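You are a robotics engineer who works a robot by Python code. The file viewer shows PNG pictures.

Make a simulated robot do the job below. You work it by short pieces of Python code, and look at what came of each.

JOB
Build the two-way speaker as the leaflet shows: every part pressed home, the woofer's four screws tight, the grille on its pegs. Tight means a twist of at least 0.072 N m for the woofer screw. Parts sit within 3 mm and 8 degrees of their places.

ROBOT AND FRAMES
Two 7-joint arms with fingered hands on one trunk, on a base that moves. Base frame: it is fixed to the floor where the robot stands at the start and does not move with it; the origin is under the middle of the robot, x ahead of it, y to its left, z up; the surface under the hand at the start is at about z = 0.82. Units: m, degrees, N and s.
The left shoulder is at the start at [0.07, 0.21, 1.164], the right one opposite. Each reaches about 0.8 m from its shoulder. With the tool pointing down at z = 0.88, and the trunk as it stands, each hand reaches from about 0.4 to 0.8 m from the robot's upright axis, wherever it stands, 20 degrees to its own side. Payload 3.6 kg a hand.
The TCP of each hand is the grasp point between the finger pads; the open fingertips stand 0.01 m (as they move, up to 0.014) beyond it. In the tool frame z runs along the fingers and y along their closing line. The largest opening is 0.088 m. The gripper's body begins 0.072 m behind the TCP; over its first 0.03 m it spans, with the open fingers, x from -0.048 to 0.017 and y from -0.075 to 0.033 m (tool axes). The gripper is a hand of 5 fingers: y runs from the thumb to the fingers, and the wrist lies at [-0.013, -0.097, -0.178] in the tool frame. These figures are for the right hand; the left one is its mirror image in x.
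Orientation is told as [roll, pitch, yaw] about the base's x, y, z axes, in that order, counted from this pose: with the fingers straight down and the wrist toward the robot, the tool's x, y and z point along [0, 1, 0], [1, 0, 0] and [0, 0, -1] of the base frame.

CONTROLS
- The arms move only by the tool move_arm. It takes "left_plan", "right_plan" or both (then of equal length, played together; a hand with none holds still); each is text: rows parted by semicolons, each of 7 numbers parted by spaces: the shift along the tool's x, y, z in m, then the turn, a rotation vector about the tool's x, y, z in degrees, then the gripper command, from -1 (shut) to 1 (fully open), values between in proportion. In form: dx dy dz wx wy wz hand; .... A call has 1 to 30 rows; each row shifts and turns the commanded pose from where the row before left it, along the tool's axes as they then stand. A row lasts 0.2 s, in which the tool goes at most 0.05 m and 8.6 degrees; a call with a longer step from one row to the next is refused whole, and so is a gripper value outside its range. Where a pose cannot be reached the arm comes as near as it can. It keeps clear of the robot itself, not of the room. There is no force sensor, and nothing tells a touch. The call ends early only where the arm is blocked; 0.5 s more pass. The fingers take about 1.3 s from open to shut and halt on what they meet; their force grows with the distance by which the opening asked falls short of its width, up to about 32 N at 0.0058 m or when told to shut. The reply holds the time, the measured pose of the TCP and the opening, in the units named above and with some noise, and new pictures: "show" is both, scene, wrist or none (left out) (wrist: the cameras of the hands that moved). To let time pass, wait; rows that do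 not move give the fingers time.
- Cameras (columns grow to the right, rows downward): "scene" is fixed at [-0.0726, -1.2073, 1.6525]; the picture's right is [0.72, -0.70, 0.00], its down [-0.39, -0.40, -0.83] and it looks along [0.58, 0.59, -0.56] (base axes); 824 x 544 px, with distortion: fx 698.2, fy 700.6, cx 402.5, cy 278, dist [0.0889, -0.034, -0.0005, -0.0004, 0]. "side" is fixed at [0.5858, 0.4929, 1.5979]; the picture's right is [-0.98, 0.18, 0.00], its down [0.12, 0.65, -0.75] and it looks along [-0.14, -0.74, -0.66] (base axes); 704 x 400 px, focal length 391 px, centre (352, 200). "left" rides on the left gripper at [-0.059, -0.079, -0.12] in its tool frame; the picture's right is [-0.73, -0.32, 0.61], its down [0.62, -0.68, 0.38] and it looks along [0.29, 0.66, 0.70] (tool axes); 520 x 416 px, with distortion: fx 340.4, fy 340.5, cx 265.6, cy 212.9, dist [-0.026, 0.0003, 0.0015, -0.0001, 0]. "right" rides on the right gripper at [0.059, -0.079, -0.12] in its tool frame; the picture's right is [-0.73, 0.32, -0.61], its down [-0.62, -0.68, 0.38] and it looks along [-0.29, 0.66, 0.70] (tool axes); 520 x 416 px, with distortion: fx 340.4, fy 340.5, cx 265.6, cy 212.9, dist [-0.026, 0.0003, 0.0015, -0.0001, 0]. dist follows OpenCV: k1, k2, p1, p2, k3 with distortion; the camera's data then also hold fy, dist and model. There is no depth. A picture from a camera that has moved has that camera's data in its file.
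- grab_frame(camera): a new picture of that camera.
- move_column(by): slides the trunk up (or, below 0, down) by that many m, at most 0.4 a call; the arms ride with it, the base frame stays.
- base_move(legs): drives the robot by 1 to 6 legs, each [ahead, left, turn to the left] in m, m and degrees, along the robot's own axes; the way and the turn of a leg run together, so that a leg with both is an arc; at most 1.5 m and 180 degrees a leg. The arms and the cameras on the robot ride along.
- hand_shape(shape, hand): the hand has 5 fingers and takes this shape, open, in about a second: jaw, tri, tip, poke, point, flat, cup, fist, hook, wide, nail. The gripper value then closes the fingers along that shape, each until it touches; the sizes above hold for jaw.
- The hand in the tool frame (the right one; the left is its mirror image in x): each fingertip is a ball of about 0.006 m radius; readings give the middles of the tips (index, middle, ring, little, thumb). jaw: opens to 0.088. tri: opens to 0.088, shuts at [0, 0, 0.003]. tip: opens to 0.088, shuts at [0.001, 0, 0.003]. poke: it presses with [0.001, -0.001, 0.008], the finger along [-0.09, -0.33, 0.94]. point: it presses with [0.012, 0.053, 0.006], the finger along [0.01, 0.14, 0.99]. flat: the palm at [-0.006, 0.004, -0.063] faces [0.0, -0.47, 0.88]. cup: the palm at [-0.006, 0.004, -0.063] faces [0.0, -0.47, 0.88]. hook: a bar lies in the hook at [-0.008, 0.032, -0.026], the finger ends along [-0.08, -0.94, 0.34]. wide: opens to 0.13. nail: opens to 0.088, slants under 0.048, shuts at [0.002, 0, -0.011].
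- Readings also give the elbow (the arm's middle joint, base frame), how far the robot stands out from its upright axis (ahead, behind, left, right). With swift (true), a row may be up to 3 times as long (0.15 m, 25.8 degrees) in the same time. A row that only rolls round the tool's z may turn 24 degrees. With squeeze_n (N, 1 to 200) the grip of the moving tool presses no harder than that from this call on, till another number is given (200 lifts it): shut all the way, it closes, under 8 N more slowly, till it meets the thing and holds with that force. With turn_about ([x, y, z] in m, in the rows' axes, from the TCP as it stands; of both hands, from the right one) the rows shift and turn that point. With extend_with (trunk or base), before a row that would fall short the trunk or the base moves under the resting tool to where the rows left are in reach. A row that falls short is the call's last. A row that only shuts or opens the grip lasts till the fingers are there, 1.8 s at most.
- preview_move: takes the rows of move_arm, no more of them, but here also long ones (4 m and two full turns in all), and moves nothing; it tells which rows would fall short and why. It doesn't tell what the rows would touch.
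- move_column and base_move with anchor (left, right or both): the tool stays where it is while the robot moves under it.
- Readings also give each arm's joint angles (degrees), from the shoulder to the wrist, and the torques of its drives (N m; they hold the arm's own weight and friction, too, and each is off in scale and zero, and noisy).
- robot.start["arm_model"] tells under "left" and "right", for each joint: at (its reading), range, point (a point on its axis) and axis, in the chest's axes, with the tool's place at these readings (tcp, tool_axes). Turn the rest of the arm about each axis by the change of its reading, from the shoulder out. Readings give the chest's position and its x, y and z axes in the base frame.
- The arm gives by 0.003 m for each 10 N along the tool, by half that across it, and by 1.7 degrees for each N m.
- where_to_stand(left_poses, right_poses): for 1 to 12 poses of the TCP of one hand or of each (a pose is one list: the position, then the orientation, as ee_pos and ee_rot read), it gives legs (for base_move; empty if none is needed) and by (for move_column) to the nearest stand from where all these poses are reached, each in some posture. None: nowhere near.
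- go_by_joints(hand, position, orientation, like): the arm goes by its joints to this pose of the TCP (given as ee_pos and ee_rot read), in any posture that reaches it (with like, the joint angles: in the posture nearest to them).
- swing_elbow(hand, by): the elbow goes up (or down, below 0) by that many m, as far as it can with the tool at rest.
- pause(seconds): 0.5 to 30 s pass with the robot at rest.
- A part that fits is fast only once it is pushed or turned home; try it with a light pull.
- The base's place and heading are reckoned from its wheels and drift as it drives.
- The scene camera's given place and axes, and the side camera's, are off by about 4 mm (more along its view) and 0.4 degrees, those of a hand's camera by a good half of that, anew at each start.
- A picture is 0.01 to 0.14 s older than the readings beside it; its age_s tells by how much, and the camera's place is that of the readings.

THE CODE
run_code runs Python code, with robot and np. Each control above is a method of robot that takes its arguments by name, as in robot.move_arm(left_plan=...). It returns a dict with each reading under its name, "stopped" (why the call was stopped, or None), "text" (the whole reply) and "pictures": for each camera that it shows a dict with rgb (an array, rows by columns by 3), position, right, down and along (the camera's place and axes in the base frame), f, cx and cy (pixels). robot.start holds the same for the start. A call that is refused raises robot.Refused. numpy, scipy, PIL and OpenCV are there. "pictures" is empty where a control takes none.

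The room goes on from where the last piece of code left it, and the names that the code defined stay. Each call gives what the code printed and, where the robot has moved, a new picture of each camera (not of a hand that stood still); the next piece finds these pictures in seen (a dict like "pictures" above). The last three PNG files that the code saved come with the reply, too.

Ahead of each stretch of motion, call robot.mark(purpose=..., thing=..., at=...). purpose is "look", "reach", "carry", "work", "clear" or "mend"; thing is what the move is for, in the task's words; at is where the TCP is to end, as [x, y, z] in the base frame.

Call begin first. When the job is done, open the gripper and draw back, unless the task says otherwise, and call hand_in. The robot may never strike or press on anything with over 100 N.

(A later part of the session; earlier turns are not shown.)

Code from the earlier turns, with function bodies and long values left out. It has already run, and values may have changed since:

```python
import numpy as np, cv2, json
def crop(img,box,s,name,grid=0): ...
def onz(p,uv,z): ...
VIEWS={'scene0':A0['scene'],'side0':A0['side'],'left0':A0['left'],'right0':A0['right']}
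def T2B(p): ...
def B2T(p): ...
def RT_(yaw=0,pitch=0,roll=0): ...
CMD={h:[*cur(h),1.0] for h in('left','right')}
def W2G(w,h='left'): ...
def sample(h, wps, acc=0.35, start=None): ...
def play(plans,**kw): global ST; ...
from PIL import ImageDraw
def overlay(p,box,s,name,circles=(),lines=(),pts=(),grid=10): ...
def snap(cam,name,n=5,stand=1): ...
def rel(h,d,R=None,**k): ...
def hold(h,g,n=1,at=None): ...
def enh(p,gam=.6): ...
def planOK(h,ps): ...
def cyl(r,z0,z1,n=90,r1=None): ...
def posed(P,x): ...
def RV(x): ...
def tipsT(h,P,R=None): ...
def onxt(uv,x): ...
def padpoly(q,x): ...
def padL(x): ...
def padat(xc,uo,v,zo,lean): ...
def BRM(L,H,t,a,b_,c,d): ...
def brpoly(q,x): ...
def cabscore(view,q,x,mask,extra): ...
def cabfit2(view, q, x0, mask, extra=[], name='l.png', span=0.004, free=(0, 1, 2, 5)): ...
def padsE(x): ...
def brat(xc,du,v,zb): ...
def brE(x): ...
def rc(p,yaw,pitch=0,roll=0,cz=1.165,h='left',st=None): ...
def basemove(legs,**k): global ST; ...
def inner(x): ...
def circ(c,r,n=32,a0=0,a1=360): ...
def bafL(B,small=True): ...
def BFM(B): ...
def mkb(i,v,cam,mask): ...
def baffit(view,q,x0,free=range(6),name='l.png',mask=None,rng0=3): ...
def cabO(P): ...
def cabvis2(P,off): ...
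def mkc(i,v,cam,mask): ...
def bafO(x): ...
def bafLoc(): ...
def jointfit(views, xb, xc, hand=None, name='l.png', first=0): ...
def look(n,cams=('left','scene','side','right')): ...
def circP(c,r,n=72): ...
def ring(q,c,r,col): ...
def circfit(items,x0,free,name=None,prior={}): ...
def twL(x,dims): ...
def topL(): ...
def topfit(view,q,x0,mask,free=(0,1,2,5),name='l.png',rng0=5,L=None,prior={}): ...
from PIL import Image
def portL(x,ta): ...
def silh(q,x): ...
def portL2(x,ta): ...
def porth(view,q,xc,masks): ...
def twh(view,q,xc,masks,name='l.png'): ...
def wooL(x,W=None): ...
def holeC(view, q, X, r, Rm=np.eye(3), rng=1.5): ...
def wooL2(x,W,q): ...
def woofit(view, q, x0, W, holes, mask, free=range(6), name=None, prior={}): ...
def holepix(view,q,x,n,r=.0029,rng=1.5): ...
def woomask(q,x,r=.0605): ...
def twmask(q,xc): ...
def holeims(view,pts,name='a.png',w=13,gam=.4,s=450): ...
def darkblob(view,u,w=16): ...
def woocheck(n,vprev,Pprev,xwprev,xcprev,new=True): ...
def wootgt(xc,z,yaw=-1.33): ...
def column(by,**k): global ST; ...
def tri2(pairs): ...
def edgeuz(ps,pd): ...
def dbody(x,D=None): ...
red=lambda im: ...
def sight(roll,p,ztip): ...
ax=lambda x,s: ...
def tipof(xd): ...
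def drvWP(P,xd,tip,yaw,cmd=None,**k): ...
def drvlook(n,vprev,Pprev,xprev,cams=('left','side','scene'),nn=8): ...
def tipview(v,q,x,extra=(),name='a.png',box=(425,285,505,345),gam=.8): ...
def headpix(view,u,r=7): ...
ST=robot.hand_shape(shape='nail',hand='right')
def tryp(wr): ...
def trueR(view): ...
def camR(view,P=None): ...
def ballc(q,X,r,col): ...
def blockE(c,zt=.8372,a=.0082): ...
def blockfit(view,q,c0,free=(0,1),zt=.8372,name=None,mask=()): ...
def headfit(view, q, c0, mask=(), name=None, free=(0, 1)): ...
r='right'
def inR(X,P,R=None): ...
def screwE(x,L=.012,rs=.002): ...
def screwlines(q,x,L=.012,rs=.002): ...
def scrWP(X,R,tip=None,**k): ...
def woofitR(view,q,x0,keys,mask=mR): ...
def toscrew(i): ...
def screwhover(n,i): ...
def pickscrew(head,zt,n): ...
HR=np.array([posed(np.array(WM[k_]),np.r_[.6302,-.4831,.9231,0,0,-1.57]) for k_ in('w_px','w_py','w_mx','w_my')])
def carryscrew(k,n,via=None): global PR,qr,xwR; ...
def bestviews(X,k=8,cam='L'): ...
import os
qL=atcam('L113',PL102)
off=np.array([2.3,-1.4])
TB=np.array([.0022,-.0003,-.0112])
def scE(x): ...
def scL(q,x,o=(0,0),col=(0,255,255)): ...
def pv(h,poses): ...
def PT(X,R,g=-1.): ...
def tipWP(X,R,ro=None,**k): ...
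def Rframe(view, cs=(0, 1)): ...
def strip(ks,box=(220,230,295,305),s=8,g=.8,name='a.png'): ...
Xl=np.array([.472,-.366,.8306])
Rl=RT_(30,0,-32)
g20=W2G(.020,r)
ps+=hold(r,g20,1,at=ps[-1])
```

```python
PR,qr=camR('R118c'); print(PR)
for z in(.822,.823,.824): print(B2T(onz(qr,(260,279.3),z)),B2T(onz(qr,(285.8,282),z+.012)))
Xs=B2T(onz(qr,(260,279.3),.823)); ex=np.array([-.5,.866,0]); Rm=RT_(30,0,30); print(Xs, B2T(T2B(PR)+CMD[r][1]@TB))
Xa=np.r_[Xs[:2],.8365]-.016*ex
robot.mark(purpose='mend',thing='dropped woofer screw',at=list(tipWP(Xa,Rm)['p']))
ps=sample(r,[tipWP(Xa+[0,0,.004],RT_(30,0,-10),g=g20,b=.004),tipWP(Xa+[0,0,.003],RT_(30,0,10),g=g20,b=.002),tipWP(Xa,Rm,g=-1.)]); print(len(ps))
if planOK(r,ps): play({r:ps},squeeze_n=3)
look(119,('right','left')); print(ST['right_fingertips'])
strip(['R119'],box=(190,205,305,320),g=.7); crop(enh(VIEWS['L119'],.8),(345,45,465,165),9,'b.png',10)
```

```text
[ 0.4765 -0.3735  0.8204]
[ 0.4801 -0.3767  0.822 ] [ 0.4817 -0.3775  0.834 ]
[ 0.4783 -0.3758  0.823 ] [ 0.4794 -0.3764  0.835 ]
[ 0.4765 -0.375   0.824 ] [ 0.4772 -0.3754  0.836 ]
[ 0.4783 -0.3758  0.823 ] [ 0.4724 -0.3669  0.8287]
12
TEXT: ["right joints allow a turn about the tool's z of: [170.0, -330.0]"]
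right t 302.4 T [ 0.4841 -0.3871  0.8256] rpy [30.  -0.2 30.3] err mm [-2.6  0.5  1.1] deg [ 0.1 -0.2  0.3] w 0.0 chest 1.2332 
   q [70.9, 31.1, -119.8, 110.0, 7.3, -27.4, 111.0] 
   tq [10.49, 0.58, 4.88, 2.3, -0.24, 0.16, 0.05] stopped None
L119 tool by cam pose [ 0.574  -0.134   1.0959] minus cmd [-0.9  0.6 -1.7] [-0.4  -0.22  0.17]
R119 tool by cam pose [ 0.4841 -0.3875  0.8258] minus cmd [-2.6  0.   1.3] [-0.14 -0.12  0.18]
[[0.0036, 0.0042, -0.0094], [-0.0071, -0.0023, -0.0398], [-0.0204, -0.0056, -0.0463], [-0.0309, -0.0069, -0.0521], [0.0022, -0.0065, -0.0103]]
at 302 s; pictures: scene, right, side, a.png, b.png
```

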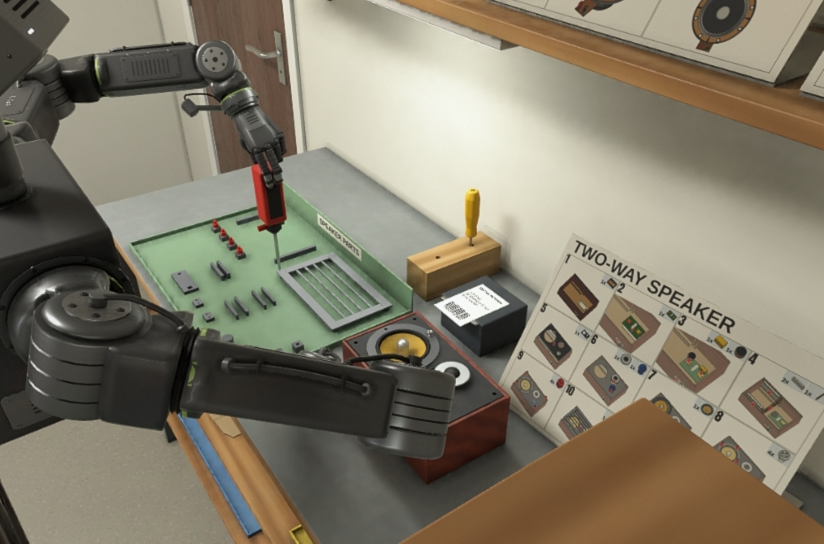

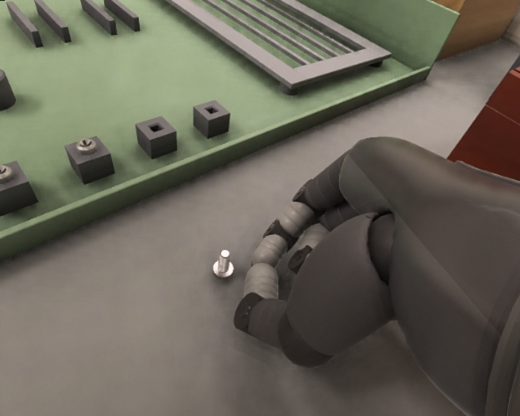

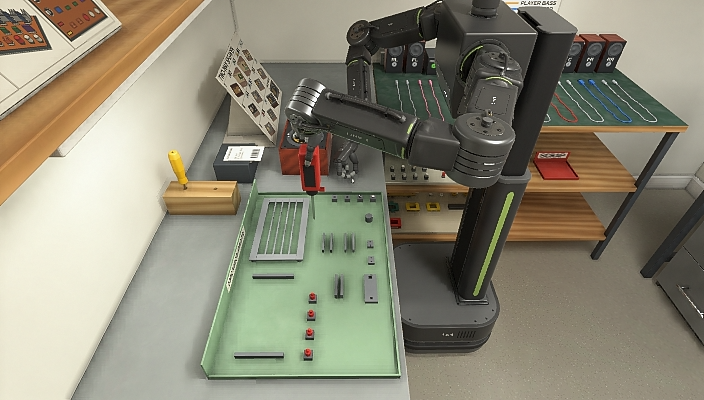

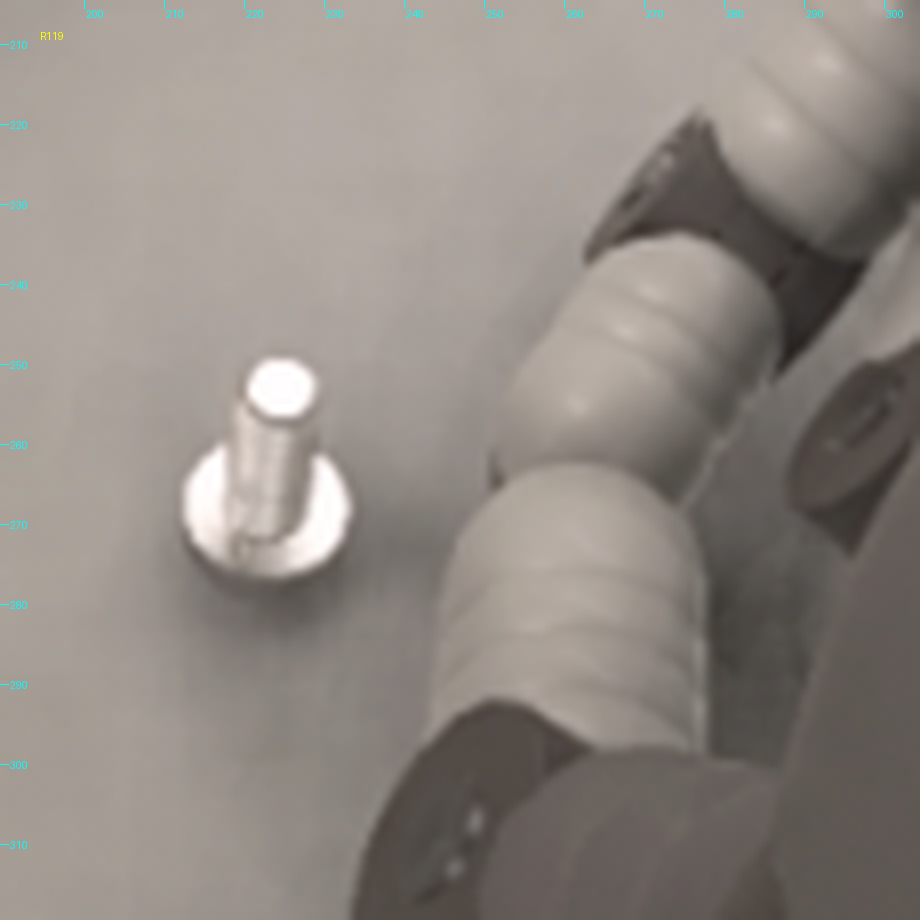

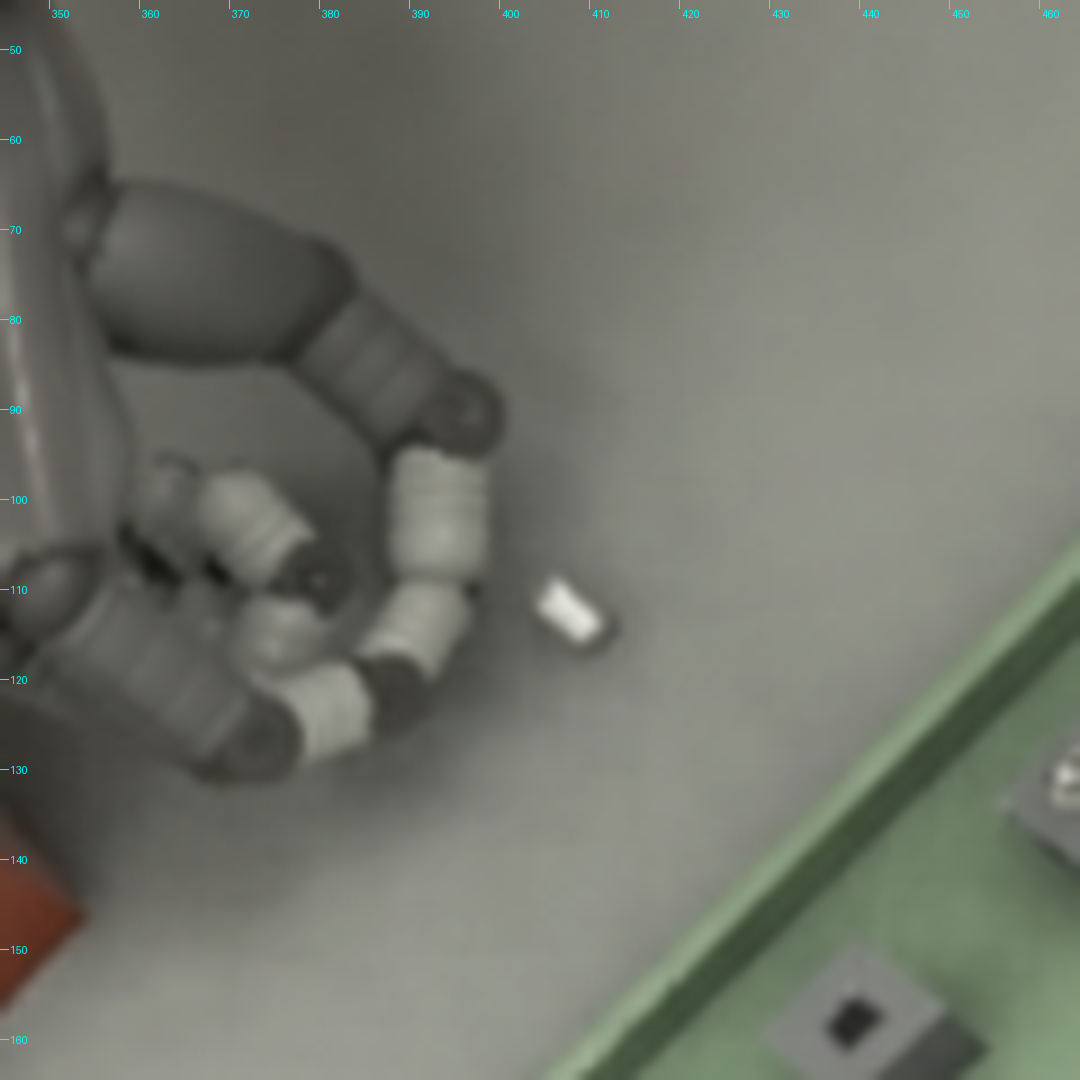

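```python
PR,qr=camR('R119'); Xs=B2T(onz(qr,(222.6,267.3),.8232)); print(Xs,B2T(onz(qr,(224.3,252.8),.8352)), tri2([(qr,(224.3,252.8)),(qL,np.array((404.6,110.2))-off)]))
Gv=B2T(T2B(PR)+CMD[r][1]@np.array([.003,-.001,-.010])); print('groove',Gv)
ey=np.array([.866,.5,0]); d0=np.r_[Xs[:2],.835]-Gv; print(d0@ex,d0@ey,d0[2])
robot.mark(purpose='mend',thing='dropped woofer screw',at=list(CMD[r][0]+T2B(d0+.009*ex)))
ps=sample(r,[rel(r,d0-.010*ex,v=.03,b=.002),rel(r,d0+.010*ex,v=.025)]); ps+=hold(r,g20,1,at=ps[-1])
play({r:ps},squeeze_n=3)
look(120,('right','left')); print(ST['right_fingertips'])
strip(['R120'],box=(190,205,305,320),g=.7); crop(enh(VIEWS['L120'],.8),(365,65,465,165),9,'b.png',10)
```

```text
[ 0.4768 -0.3751  0.8232] [ 0.4767 -0.3751  0.8352] (array([ 0.4776, -0.3747,  0.8341]), [array([ 0.8, -0.3]), array([ 0.3, -0.1])])
groove [ 0.4844 -0.3899  0.8359]
0.016602193908610542 0.0007632212717942248 -0.0008590267774898352
TEXT: ["right joints allow a turn about the tool's z of: [170.0, -330.0]"]
right t 304.7 T [ 0.4706 -0.3639  0.8242] rpy [30.  -0.2 30.2] err mm [-3.5  0.3  0.6] deg [ 0.1 -0.2  0.2] w 0.0189 chest 1.2329 
   q [69.9, 27.2, -119.7, 110.2, 6.3, -31.3, 113.4] 
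   tq [11.2, 0.1, 4.97, 2.44, -0.21, 0.21, 0.0] stopped None
L120 tool by cam pose [ 0.5741 -0.1339  1.0959] minus cmd [-0.8  0.7 -1.7] [-0.4  -0.22  0.17]
R120 tool by cam pose [ 0.472  -0.3623  0.8248] minus cmd [-2.   1.8  1.2] [-0.03 -0.15  0.16]
[[0.002, 0.0169, -0.0103], [-0.0073, -0.0028, -0.0387], [-0.02, -0.0067, -0.0471], [-0.0309, -0.0069, -0.0521], [0.0022, -0.0177, -0.0112]]
at 305 s; pictures: scene, right, side, a.png, b.png
```

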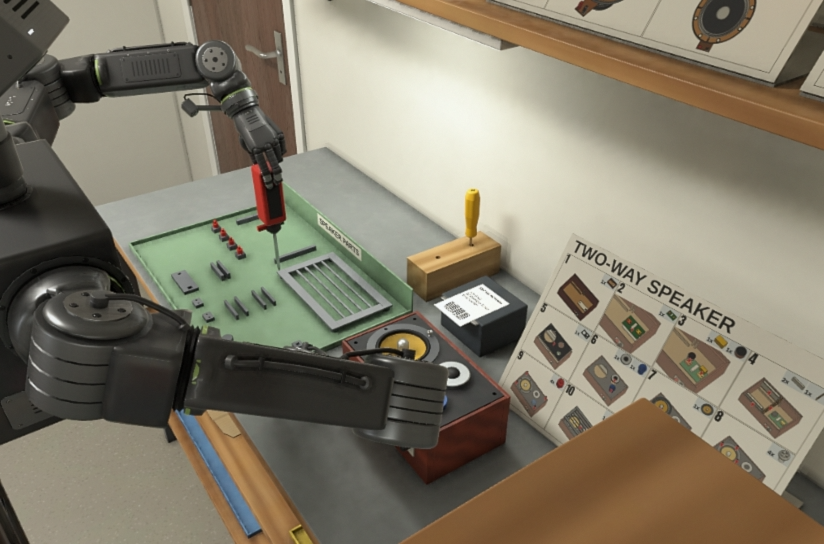

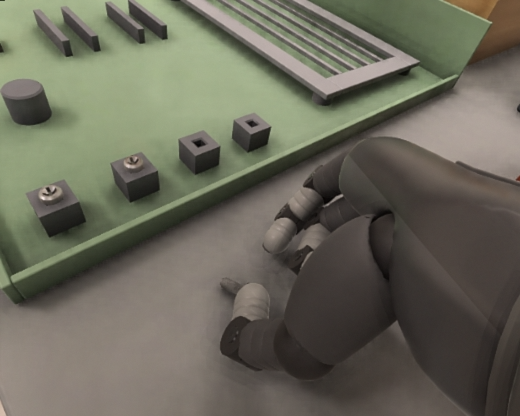

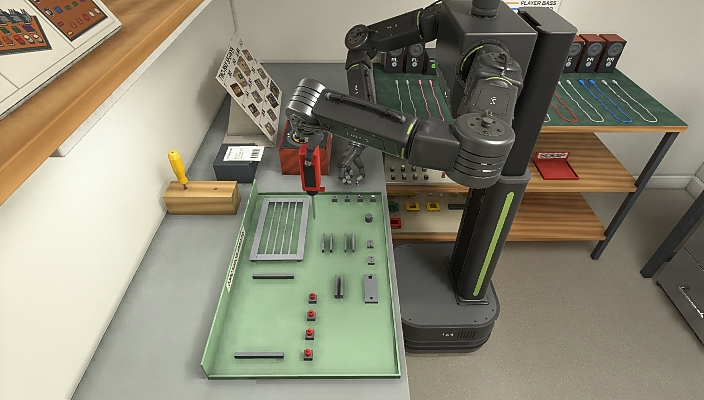

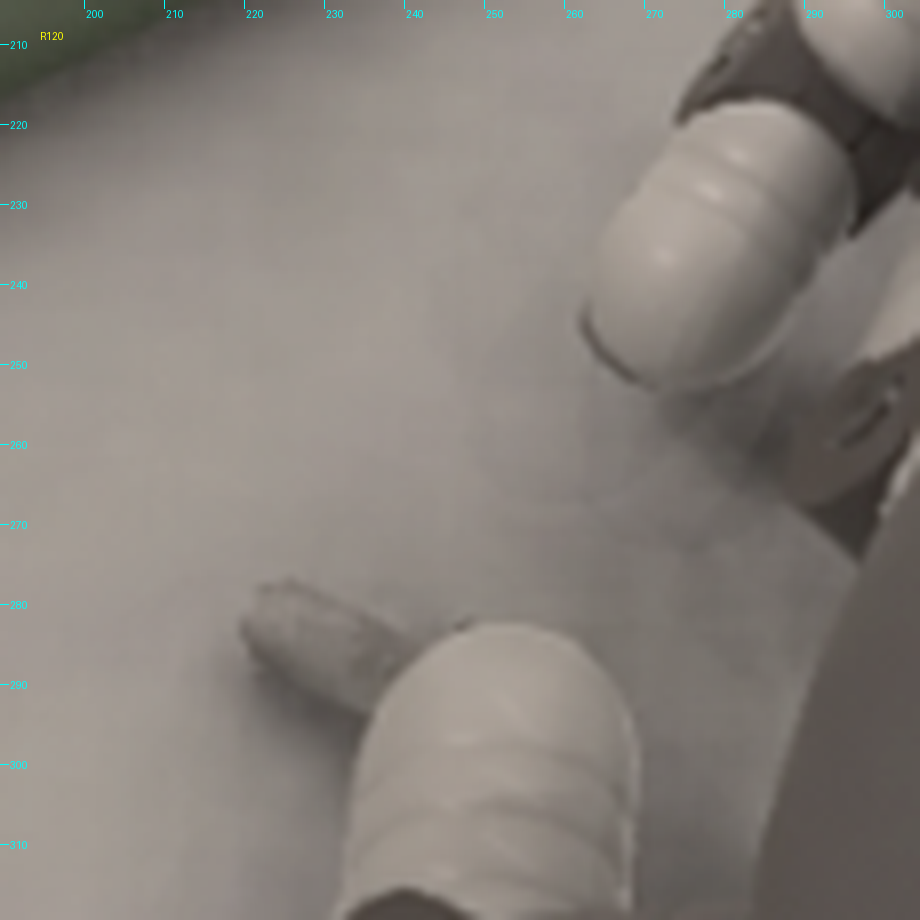

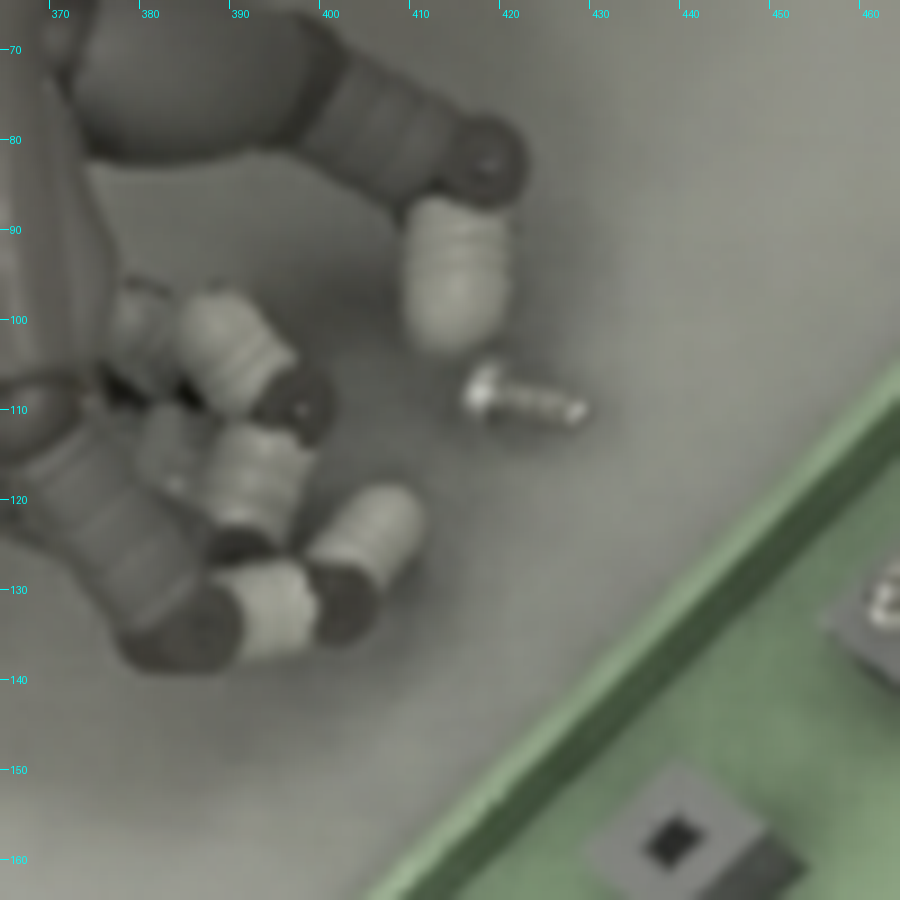

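```python
PR,qr=Rframe('R120',(1,2)); print(PR,PR-B2T(CMD[r][0]))
ZT=.8195
def lying(u,v,yaw,sl=10.6):
    a=np.array([-np.sin(np.radians(yaw))*np.cos(np.radians(sl)),np.cos(np.radians(yaw))*np.cos(np.radians(sl)),-np.sin(np.radians(sl))])
    return axpose([u,v,ZT+.00467],a)
def axpose(p,a):
    a=np.array(a,float)/np.linalg.norm(a); w=np.cross([0,0,-1.],a); s=np.linalg.norm(w)
    return np.r_[p,(w/s*np.degrees(np.arctan2(s,-a[2])) if s>1e-9 else np.zeros(3))]
def scE(x): return [posed(cyl(.0025,0,-.0115,24),x),posed(cyl(.0019,-.012,-.012,24),x),posed(cyl(.00475,0,.0024,24),x),posed(cyl(.0036,.0037,.0037,24),x)]
T1=B2T(onz(qr,(222,281.3),ZT+.0025)); T2=B2T(onz(qr,(237,288.5),ZT+.0038)); print(T1,T2,np.degrees(np.arctan2(-(T1-T2)[0],(T1-T2)[1])))
A1=B2T(onz(qL,np.array((429,110.2))-off,ZT+.0025)); A2=B2T(onz(qL,np.array((418.3,107.6))-off,ZT+.005)); print(A1,A2,np.degrees(np.arctan2(-(A1-A2)[0],(A1-A2)[1])))
yw=36; a=np.array([-np.sin(np.radians(yw)),np.cos(np.radians(yw)),0]); U=T1-a*.0118; xs=lying(U[0],U[1],yw); print(xs)
overlay(enh(VIEWS['R120'],.8),(210,265,270,310),18,'a.png',lines=scL(qr,xs),grid=5)
overlay(enh(VIEWS['L120'],.8),(408,95,438,120),32,'b.png',lines=scL(qL,xs,off),grid=5)
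```

```text
edgefit [ 494.03 -286.87] n 80 med 0.04 sd [0.17 0.19]
edgefit [ 456.16 -286.85] n 80 med 0.06 sd [0.14 0.17]
[ 0.4722 -0.3625  0.8245] [-0.0019  0.0016  0.0009]
[ 0.4604 -0.3559  0.822 ] [ 0.4631 -0.3631  0.8233] 20.592048208779328
[ 0.4599 -0.3557  0.822 ] [ 0.4651 -0.3692  0.8245] 20.924034343095133
[ 0.4674 -0.3655  0.8242 64.2359 46.6701  0.    ]
at 305 s; pictures: a.png, b.png
```

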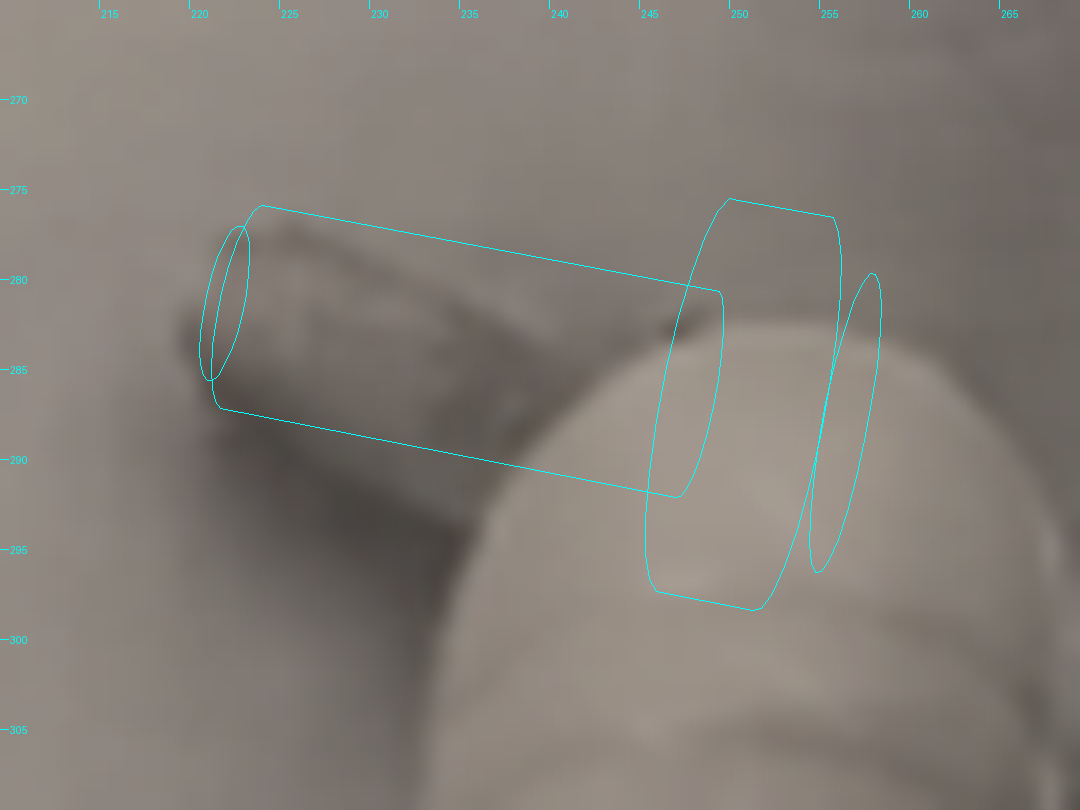

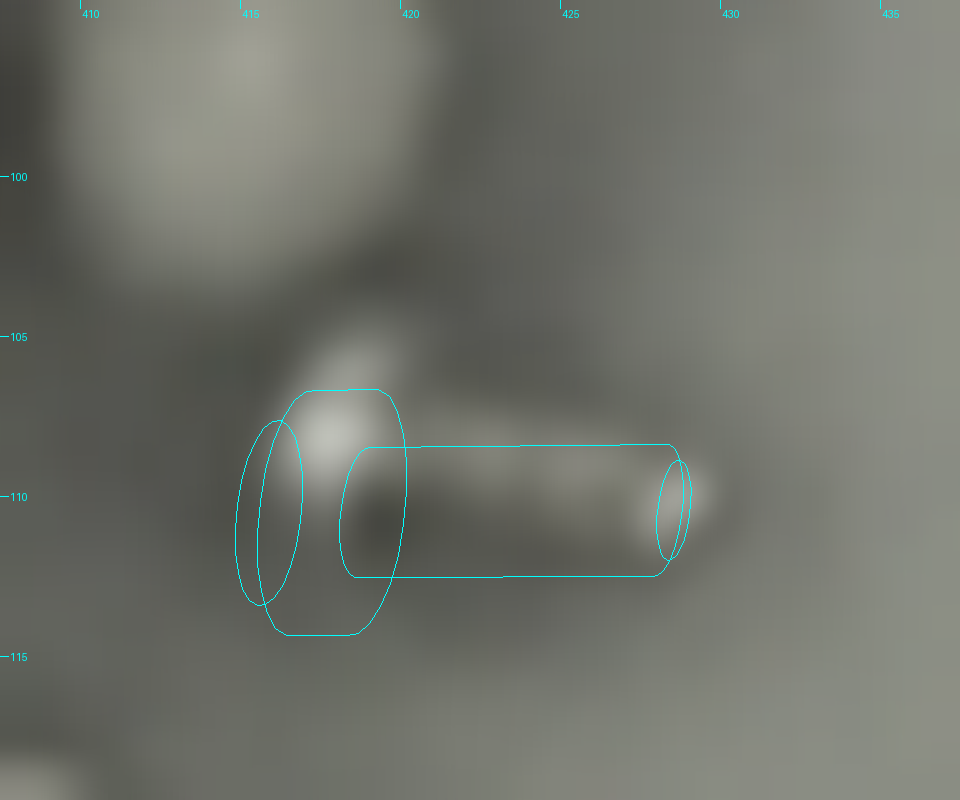

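```python
yw=21; a=np.array([-np.sin(np.radians(yw)),np.cos(np.radians(yw)),0]); U=T1-a*.0118; xs=lying(U[0],U[1],yw); print(xs)
overlay(enh(VIEWS['R120'],.8),(210,265,270,310),14,'c.png',lines=scL(qr,xs),grid=5)
RO2=np.array([-.002,.0013,.001]); Rm=RT_(yw,0,30); Xp=np.r_[U[:2],ZT+.0074]-a*.0012
robot.mark(purpose='mend',thing='dropped woofer screw',at=list(tipWP(Xp,Rm)['p']))
ps=sample(r,[tipWP(Xp+[0,0,.007],Rm,v=.04,b=.003),tipWP(Xp+[0,0,.002],Rm,v=.02)])
if planOK(r,ps): play({r:ps},squeeze_n=3)
look(121,('right','left')); print(ST['right_fingertips'])
PR,qr=Rframe('R121',(1,2)); print(PR,PR-B2T(CMD[r][0]),inR(Xp,PR)); tp=tipsT(r,PR)
overlay(enh(VIEWS['R121'],.8),(215,225,295,305),14,'a.png',lines=scL(qr,xs)+[ballc(qr,tp[j],.006,(255,255,0)) for j in(0,4)],grid=5)
overlay(enh(VIEWS['L121'],.8),(385,80,445,140),16,'b.png',lines=scL(qL,xs,off),grid=5)
```

```text
[ 0.4647 -0.3669  0.8242 74.1263 28.4544  0.    ]
TEXT: ["right joints allow a turn about the tool's z of: [100.0, -330.0]"]
right t 306.1 T [ 0.4633 -0.3651  0.8181] rpy [29.9  0.1 21. ] err mm [-2.7  0.7  1. ] deg [-0.1  0.1  0. ] w 0.0189 chest 1.2329 
   q [63.2, 28.4, -115.4, 113.1, 2.0, -42.5, 117.6] 
   tq [9.58, 0.25, 4.77, 2.85, -0.38, 0.25, 0.0] stopped None
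L121 tool by cam pose [ 0.5741 -0.1339  1.0959] minus cmd [-0.8  0.7 -1.7] [-0.41 -0.21  0.17]
R121 tool by cam pose [ 0.4642 -0.3649  0.8188] minus cmd [-1.9  0.9  1.7] [-0.24  0.2  -0.05]
[[0.002, 0.0169, -0.0103], [-0.0073, -0.0028, -0.0387], [-0.0209, -0.0063, -0.0452], [-0.0309, -0.0069, -0.0521], [0.0022, -0.0177, -0.0112]]
edgefit [ 493.8  -286.29] n 80 med 0.1 sd [0.18 0.19]
edgefit [ 455.68 -286.67] n 78 med 0.07 sd [0.13 0.17]
[ 0.465  -0.3648  0.8184] [-0.0011  0.001   0.0013] [ 1.5663 -1.0367 -8.8661]
at 306 s; pictures: scene, right, side, c.png, a.png, b.png
```

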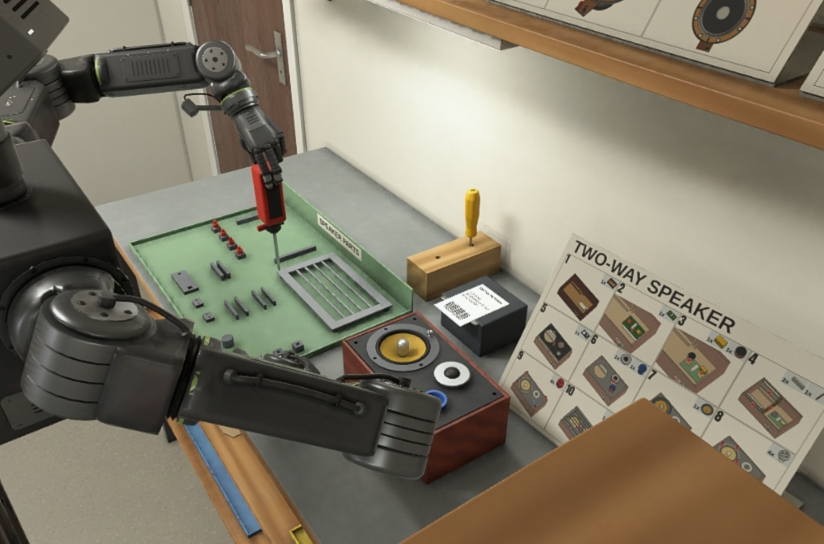

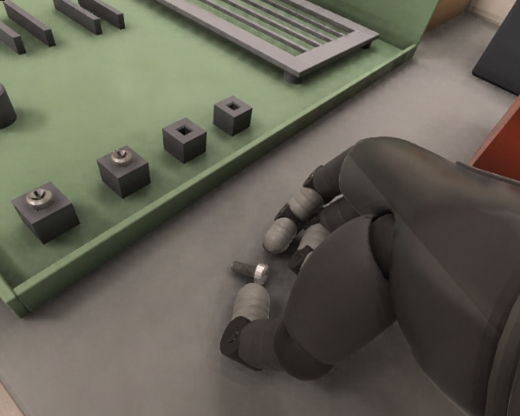

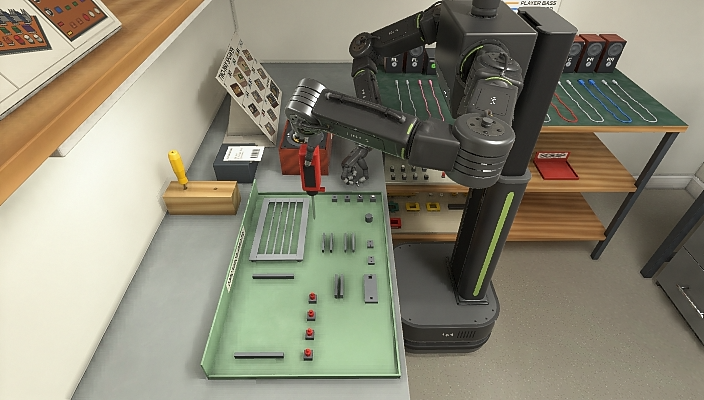

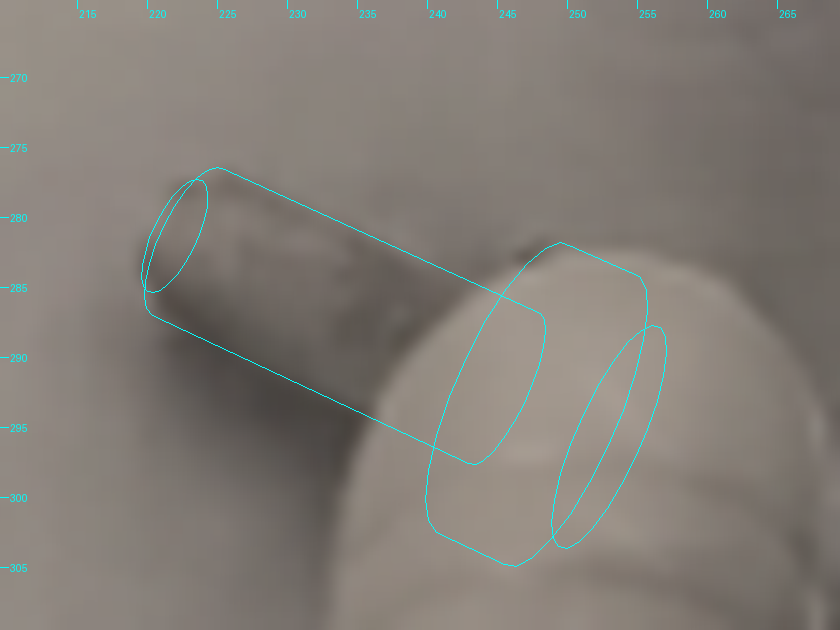

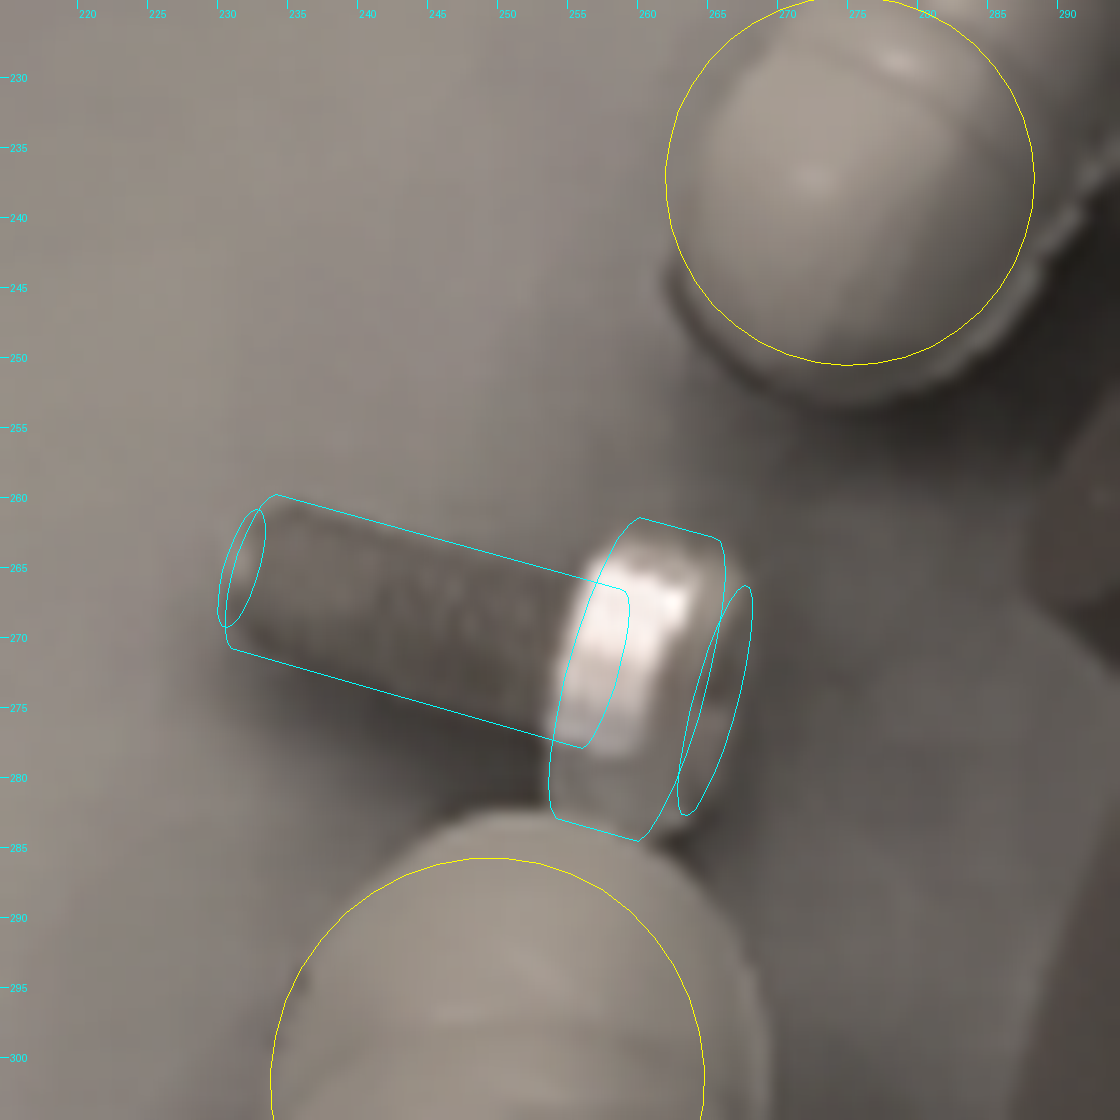

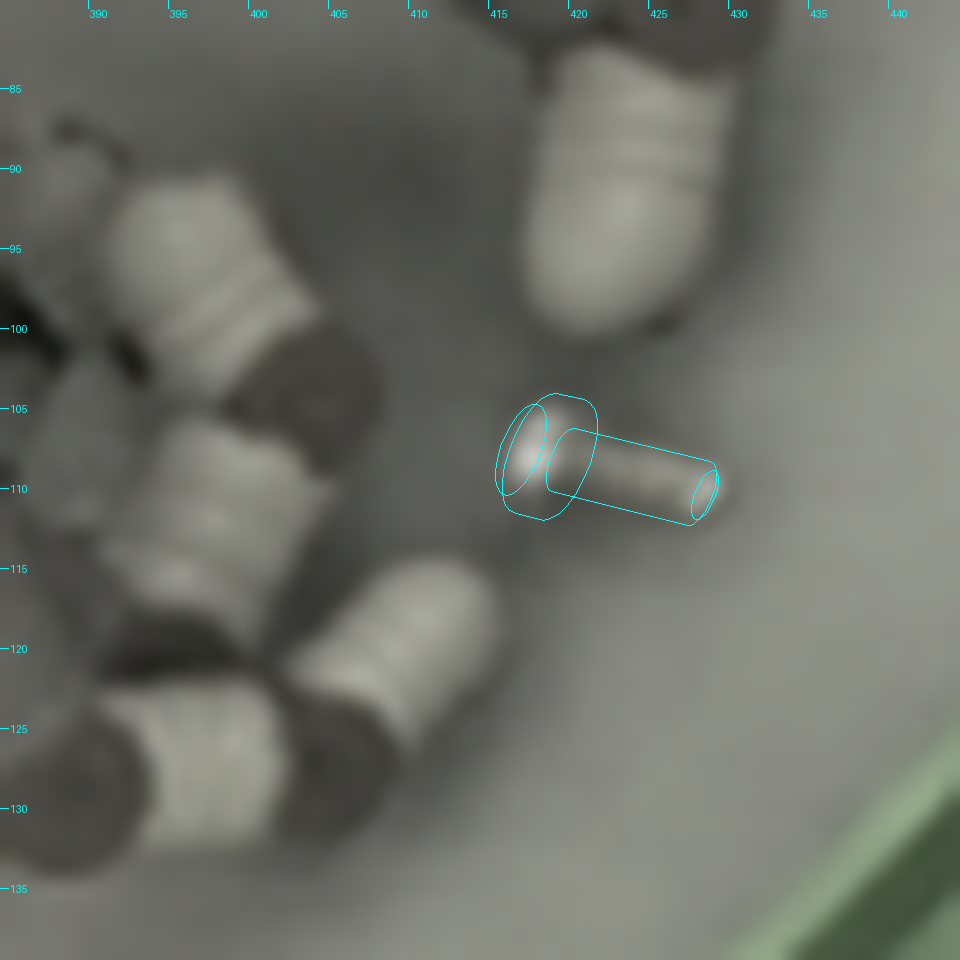

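```python
ps=sample(r,[rel(r,[-.0004,-.0001,-.0024],v=.02)]); ps+=hold(r,-1.,1,at=ps[-1])
play({r:ps},squeeze_n=2); snap('right','R122c',n=3); print(ST['right_fingertips'])
strip(['R121','R122c'],box=(215,225,295,305),s=10)
```

```text
TEXT: ["right joints allow a turn about the tool's z of: [100.0, -330.0]"]
right t 307.3 T [ 0.4646 -0.3649  0.8163] rpy [29.9  0.2 20.9] err mm [-1.1  1.   1.6] deg [-0.2  0.2 -0.1] w 0.0056 chest 1.2328 
   q [62.8, 28.4, -115.4, 112.8, 1.7, -42.4, 117.6] 
   tq [9.35, -0.35, 4.36, 3.04, -0.34, 0.17, 0.01] stopped None
R122c tool by cam pose [ 0.4643 -0.3646  0.8157] minus cmd [-1.3  1.3  1. ] [-0.34  0.18 -0.08]
[[0.0032, 0.0062, -0.0111], [-0.0073, -0.003, -0.0407], [-0.0208, -0.0057, -0.0484], [-0.0311, -0.0068, -0.0534], [0.002, -0.0117, -0.0117]]
at 307 s; pictures: scene, right, side, a.png
```

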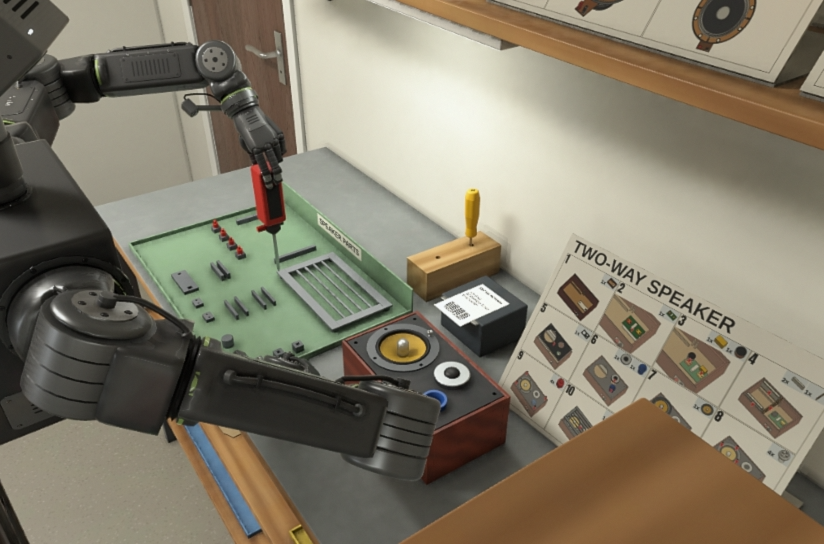

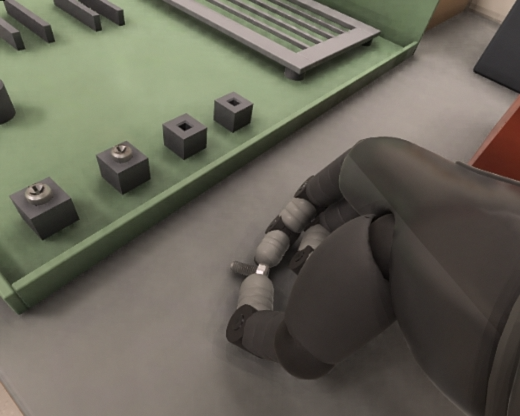

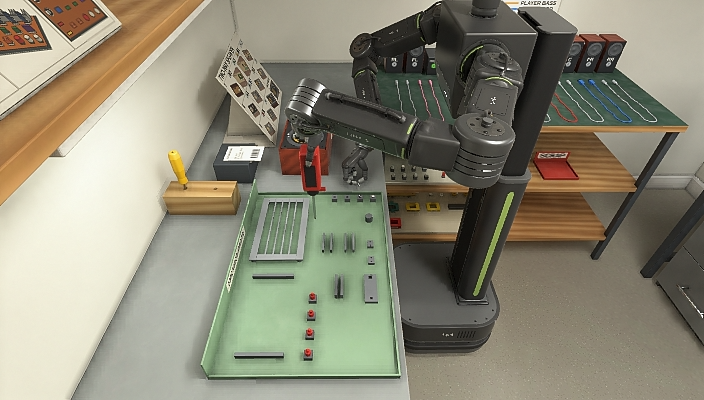

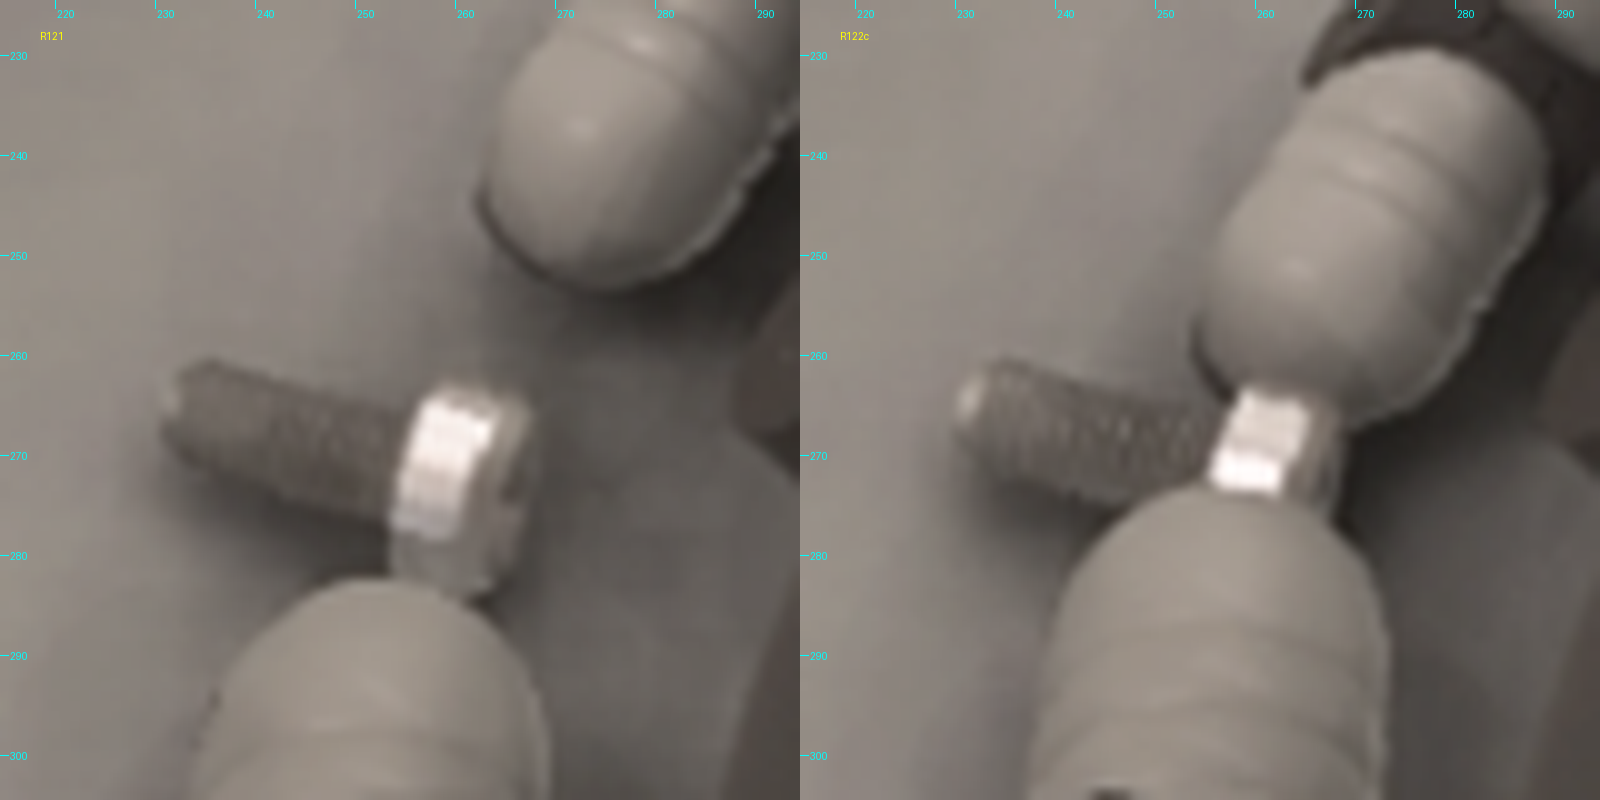

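```python
robot.mark(purpose='mend',thing='dropped woofer screw',at=list(CMD[r][0]+[0,0,.012]))
play({r:sample(r,[rel(r,[0,0,.012],v=.03)])},squeeze_n=2); look(122,('right','left')); print(ST['right_fingertips'])
strip(['R122c','R122'],box=(215,235,285,295),s=12); crop(enh(VIEWS['L122'],.8),(385,75,445,135),14,'b.png',5)
for yaw in(30,45,60,75,90):
  for ro in(-40,-48):
    print(yaw,ro,[rc(HR[k]+[0,0,.003],yaw,0,ro,1.232,'right') for k in(2,1,3)])
```

```text
TEXT: ["right joints allow a turn about the tool's z of: [100.0, -330.0]"]
right t 308.7 T [ 0.4635 -0.366   0.8274] rpy [29.9  0.1 20.9] err mm [-2.2 -0.1  0.7] deg [-0.1  0.1 -0.1] w 0.0038 chest 1.2333 
   q [64.5, 28.6, -115.7, 114.8, 2.9, -43.5, 117.9] 
   tq [10.16, -0.35, 4.85, 2.88, -0.37, 0.23, 0.01] stopped None
L122 tool by cam pose [ 0.574  -0.134   1.0962] minus cmd [-0.9  0.6 -1.5] [-0.4  -0.24  0.17]
R122 tool by cam pose [ 0.4637 -0.3652  0.8282] minus cmd [-2.   0.7  1.5] [-0.35  0.15 -0.06]
[[0.0023, 0.006, -0.0104], [-0.0073, -0.0029, -0.0424], [-0.0216, -0.0059, -0.0487], [-0.0314, -0.0073, -0.0541], [0.002, -0.0117, -0.0117]]
30 -40 [(np.float64(0.0), [106, 2, -139, 116, 40, -78, 91]), (np.float64(0.0), [98, 0, -130, 98, 41, -76, 76]), (np.float64(0.0), [94, 23, -126, 112, 27, -78, 69])]
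30 -48 [(np.float64(0.0), [109, -9, -145, 113, 45, -79, 95]), (np.float64(0.0), [100, -7, -135, 96, 44, -79, 77]), (np.float64(0.0), [7, -8, -23, 110, -38, -71, -28])]
45 -40 [(np.float64(0.0), [92, 21, -126, 121, 19, -79, 66]), (np.float64(0.0), [81, 17, -110, 105, 21, -76, 50]), (np.float64(0.0), [54, 39, -80, 116, 9, -74, 23])]
45 -48 [(np.float64(0.0), [0, -3, -33, 120, -31, -70, -34]), (np.float64(0.0), [14, -6, -38, 104, -31, -72, -24]), (np.float64(0.0), [45, 36, -74, 116, -3, -78, 16])]
60 -40 [(np.float64(0.0), [47, 37, -78, 124, 7, -72, 14]), (np.float64(0.0), [56, 26, -82, 108, 11, -68, 14]), (np.float64(0.0), [47, 44, -71, 117, 15, -60, 5])]
60 -48 [(np.float64(0.0), [39, 35, -74, 124, -5, -74, 7]), (np.float64(0.0), [50, 24, -79, 109, 0, -71, 10]), (np.float64(0.0), [43, 43, -71, 118, 3, -61, 6])]
75 -40 [(np.float64(0.0), [43, 43, -71, 124, 17, -57, -5]), (np.float64(0.0), [51, 31, -75, 109, 20, -55, -5]), (np.float64(0.0), [43, 48, -65, 116, 29, -46, -17])]
75 -48 [(np.float64(0.0), [39, 42, -71, 125, 4, -57, -5]), (np.float64(0.0), [48, 31, -75, 111, 8, -55, -4]), (np.float64(0.0), [39, 48, -65, 118, 16, -45, -13])]
90 -40 [(np.float64(0.0), [41, 46, -66, 121, 36, -45, -29]), (np.float64(0.0), [50, 34, -71, 107, 39, -44, -30]), (np.float64(0.0), [43, 50, -62, 111, 54, -38, -47])]
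90 -48 [(np.float64(0.0), [37, 47, -67, 123, 22, -41, -26]), (np.float64(0.0), [47, 35, -72, 109, 25, -41, -26]), (np.float64(0.0), [40, 52, -63, 114, 41, -32, -41])]
at 309 s; pictures: scene, right, side, a.png, b.png
```

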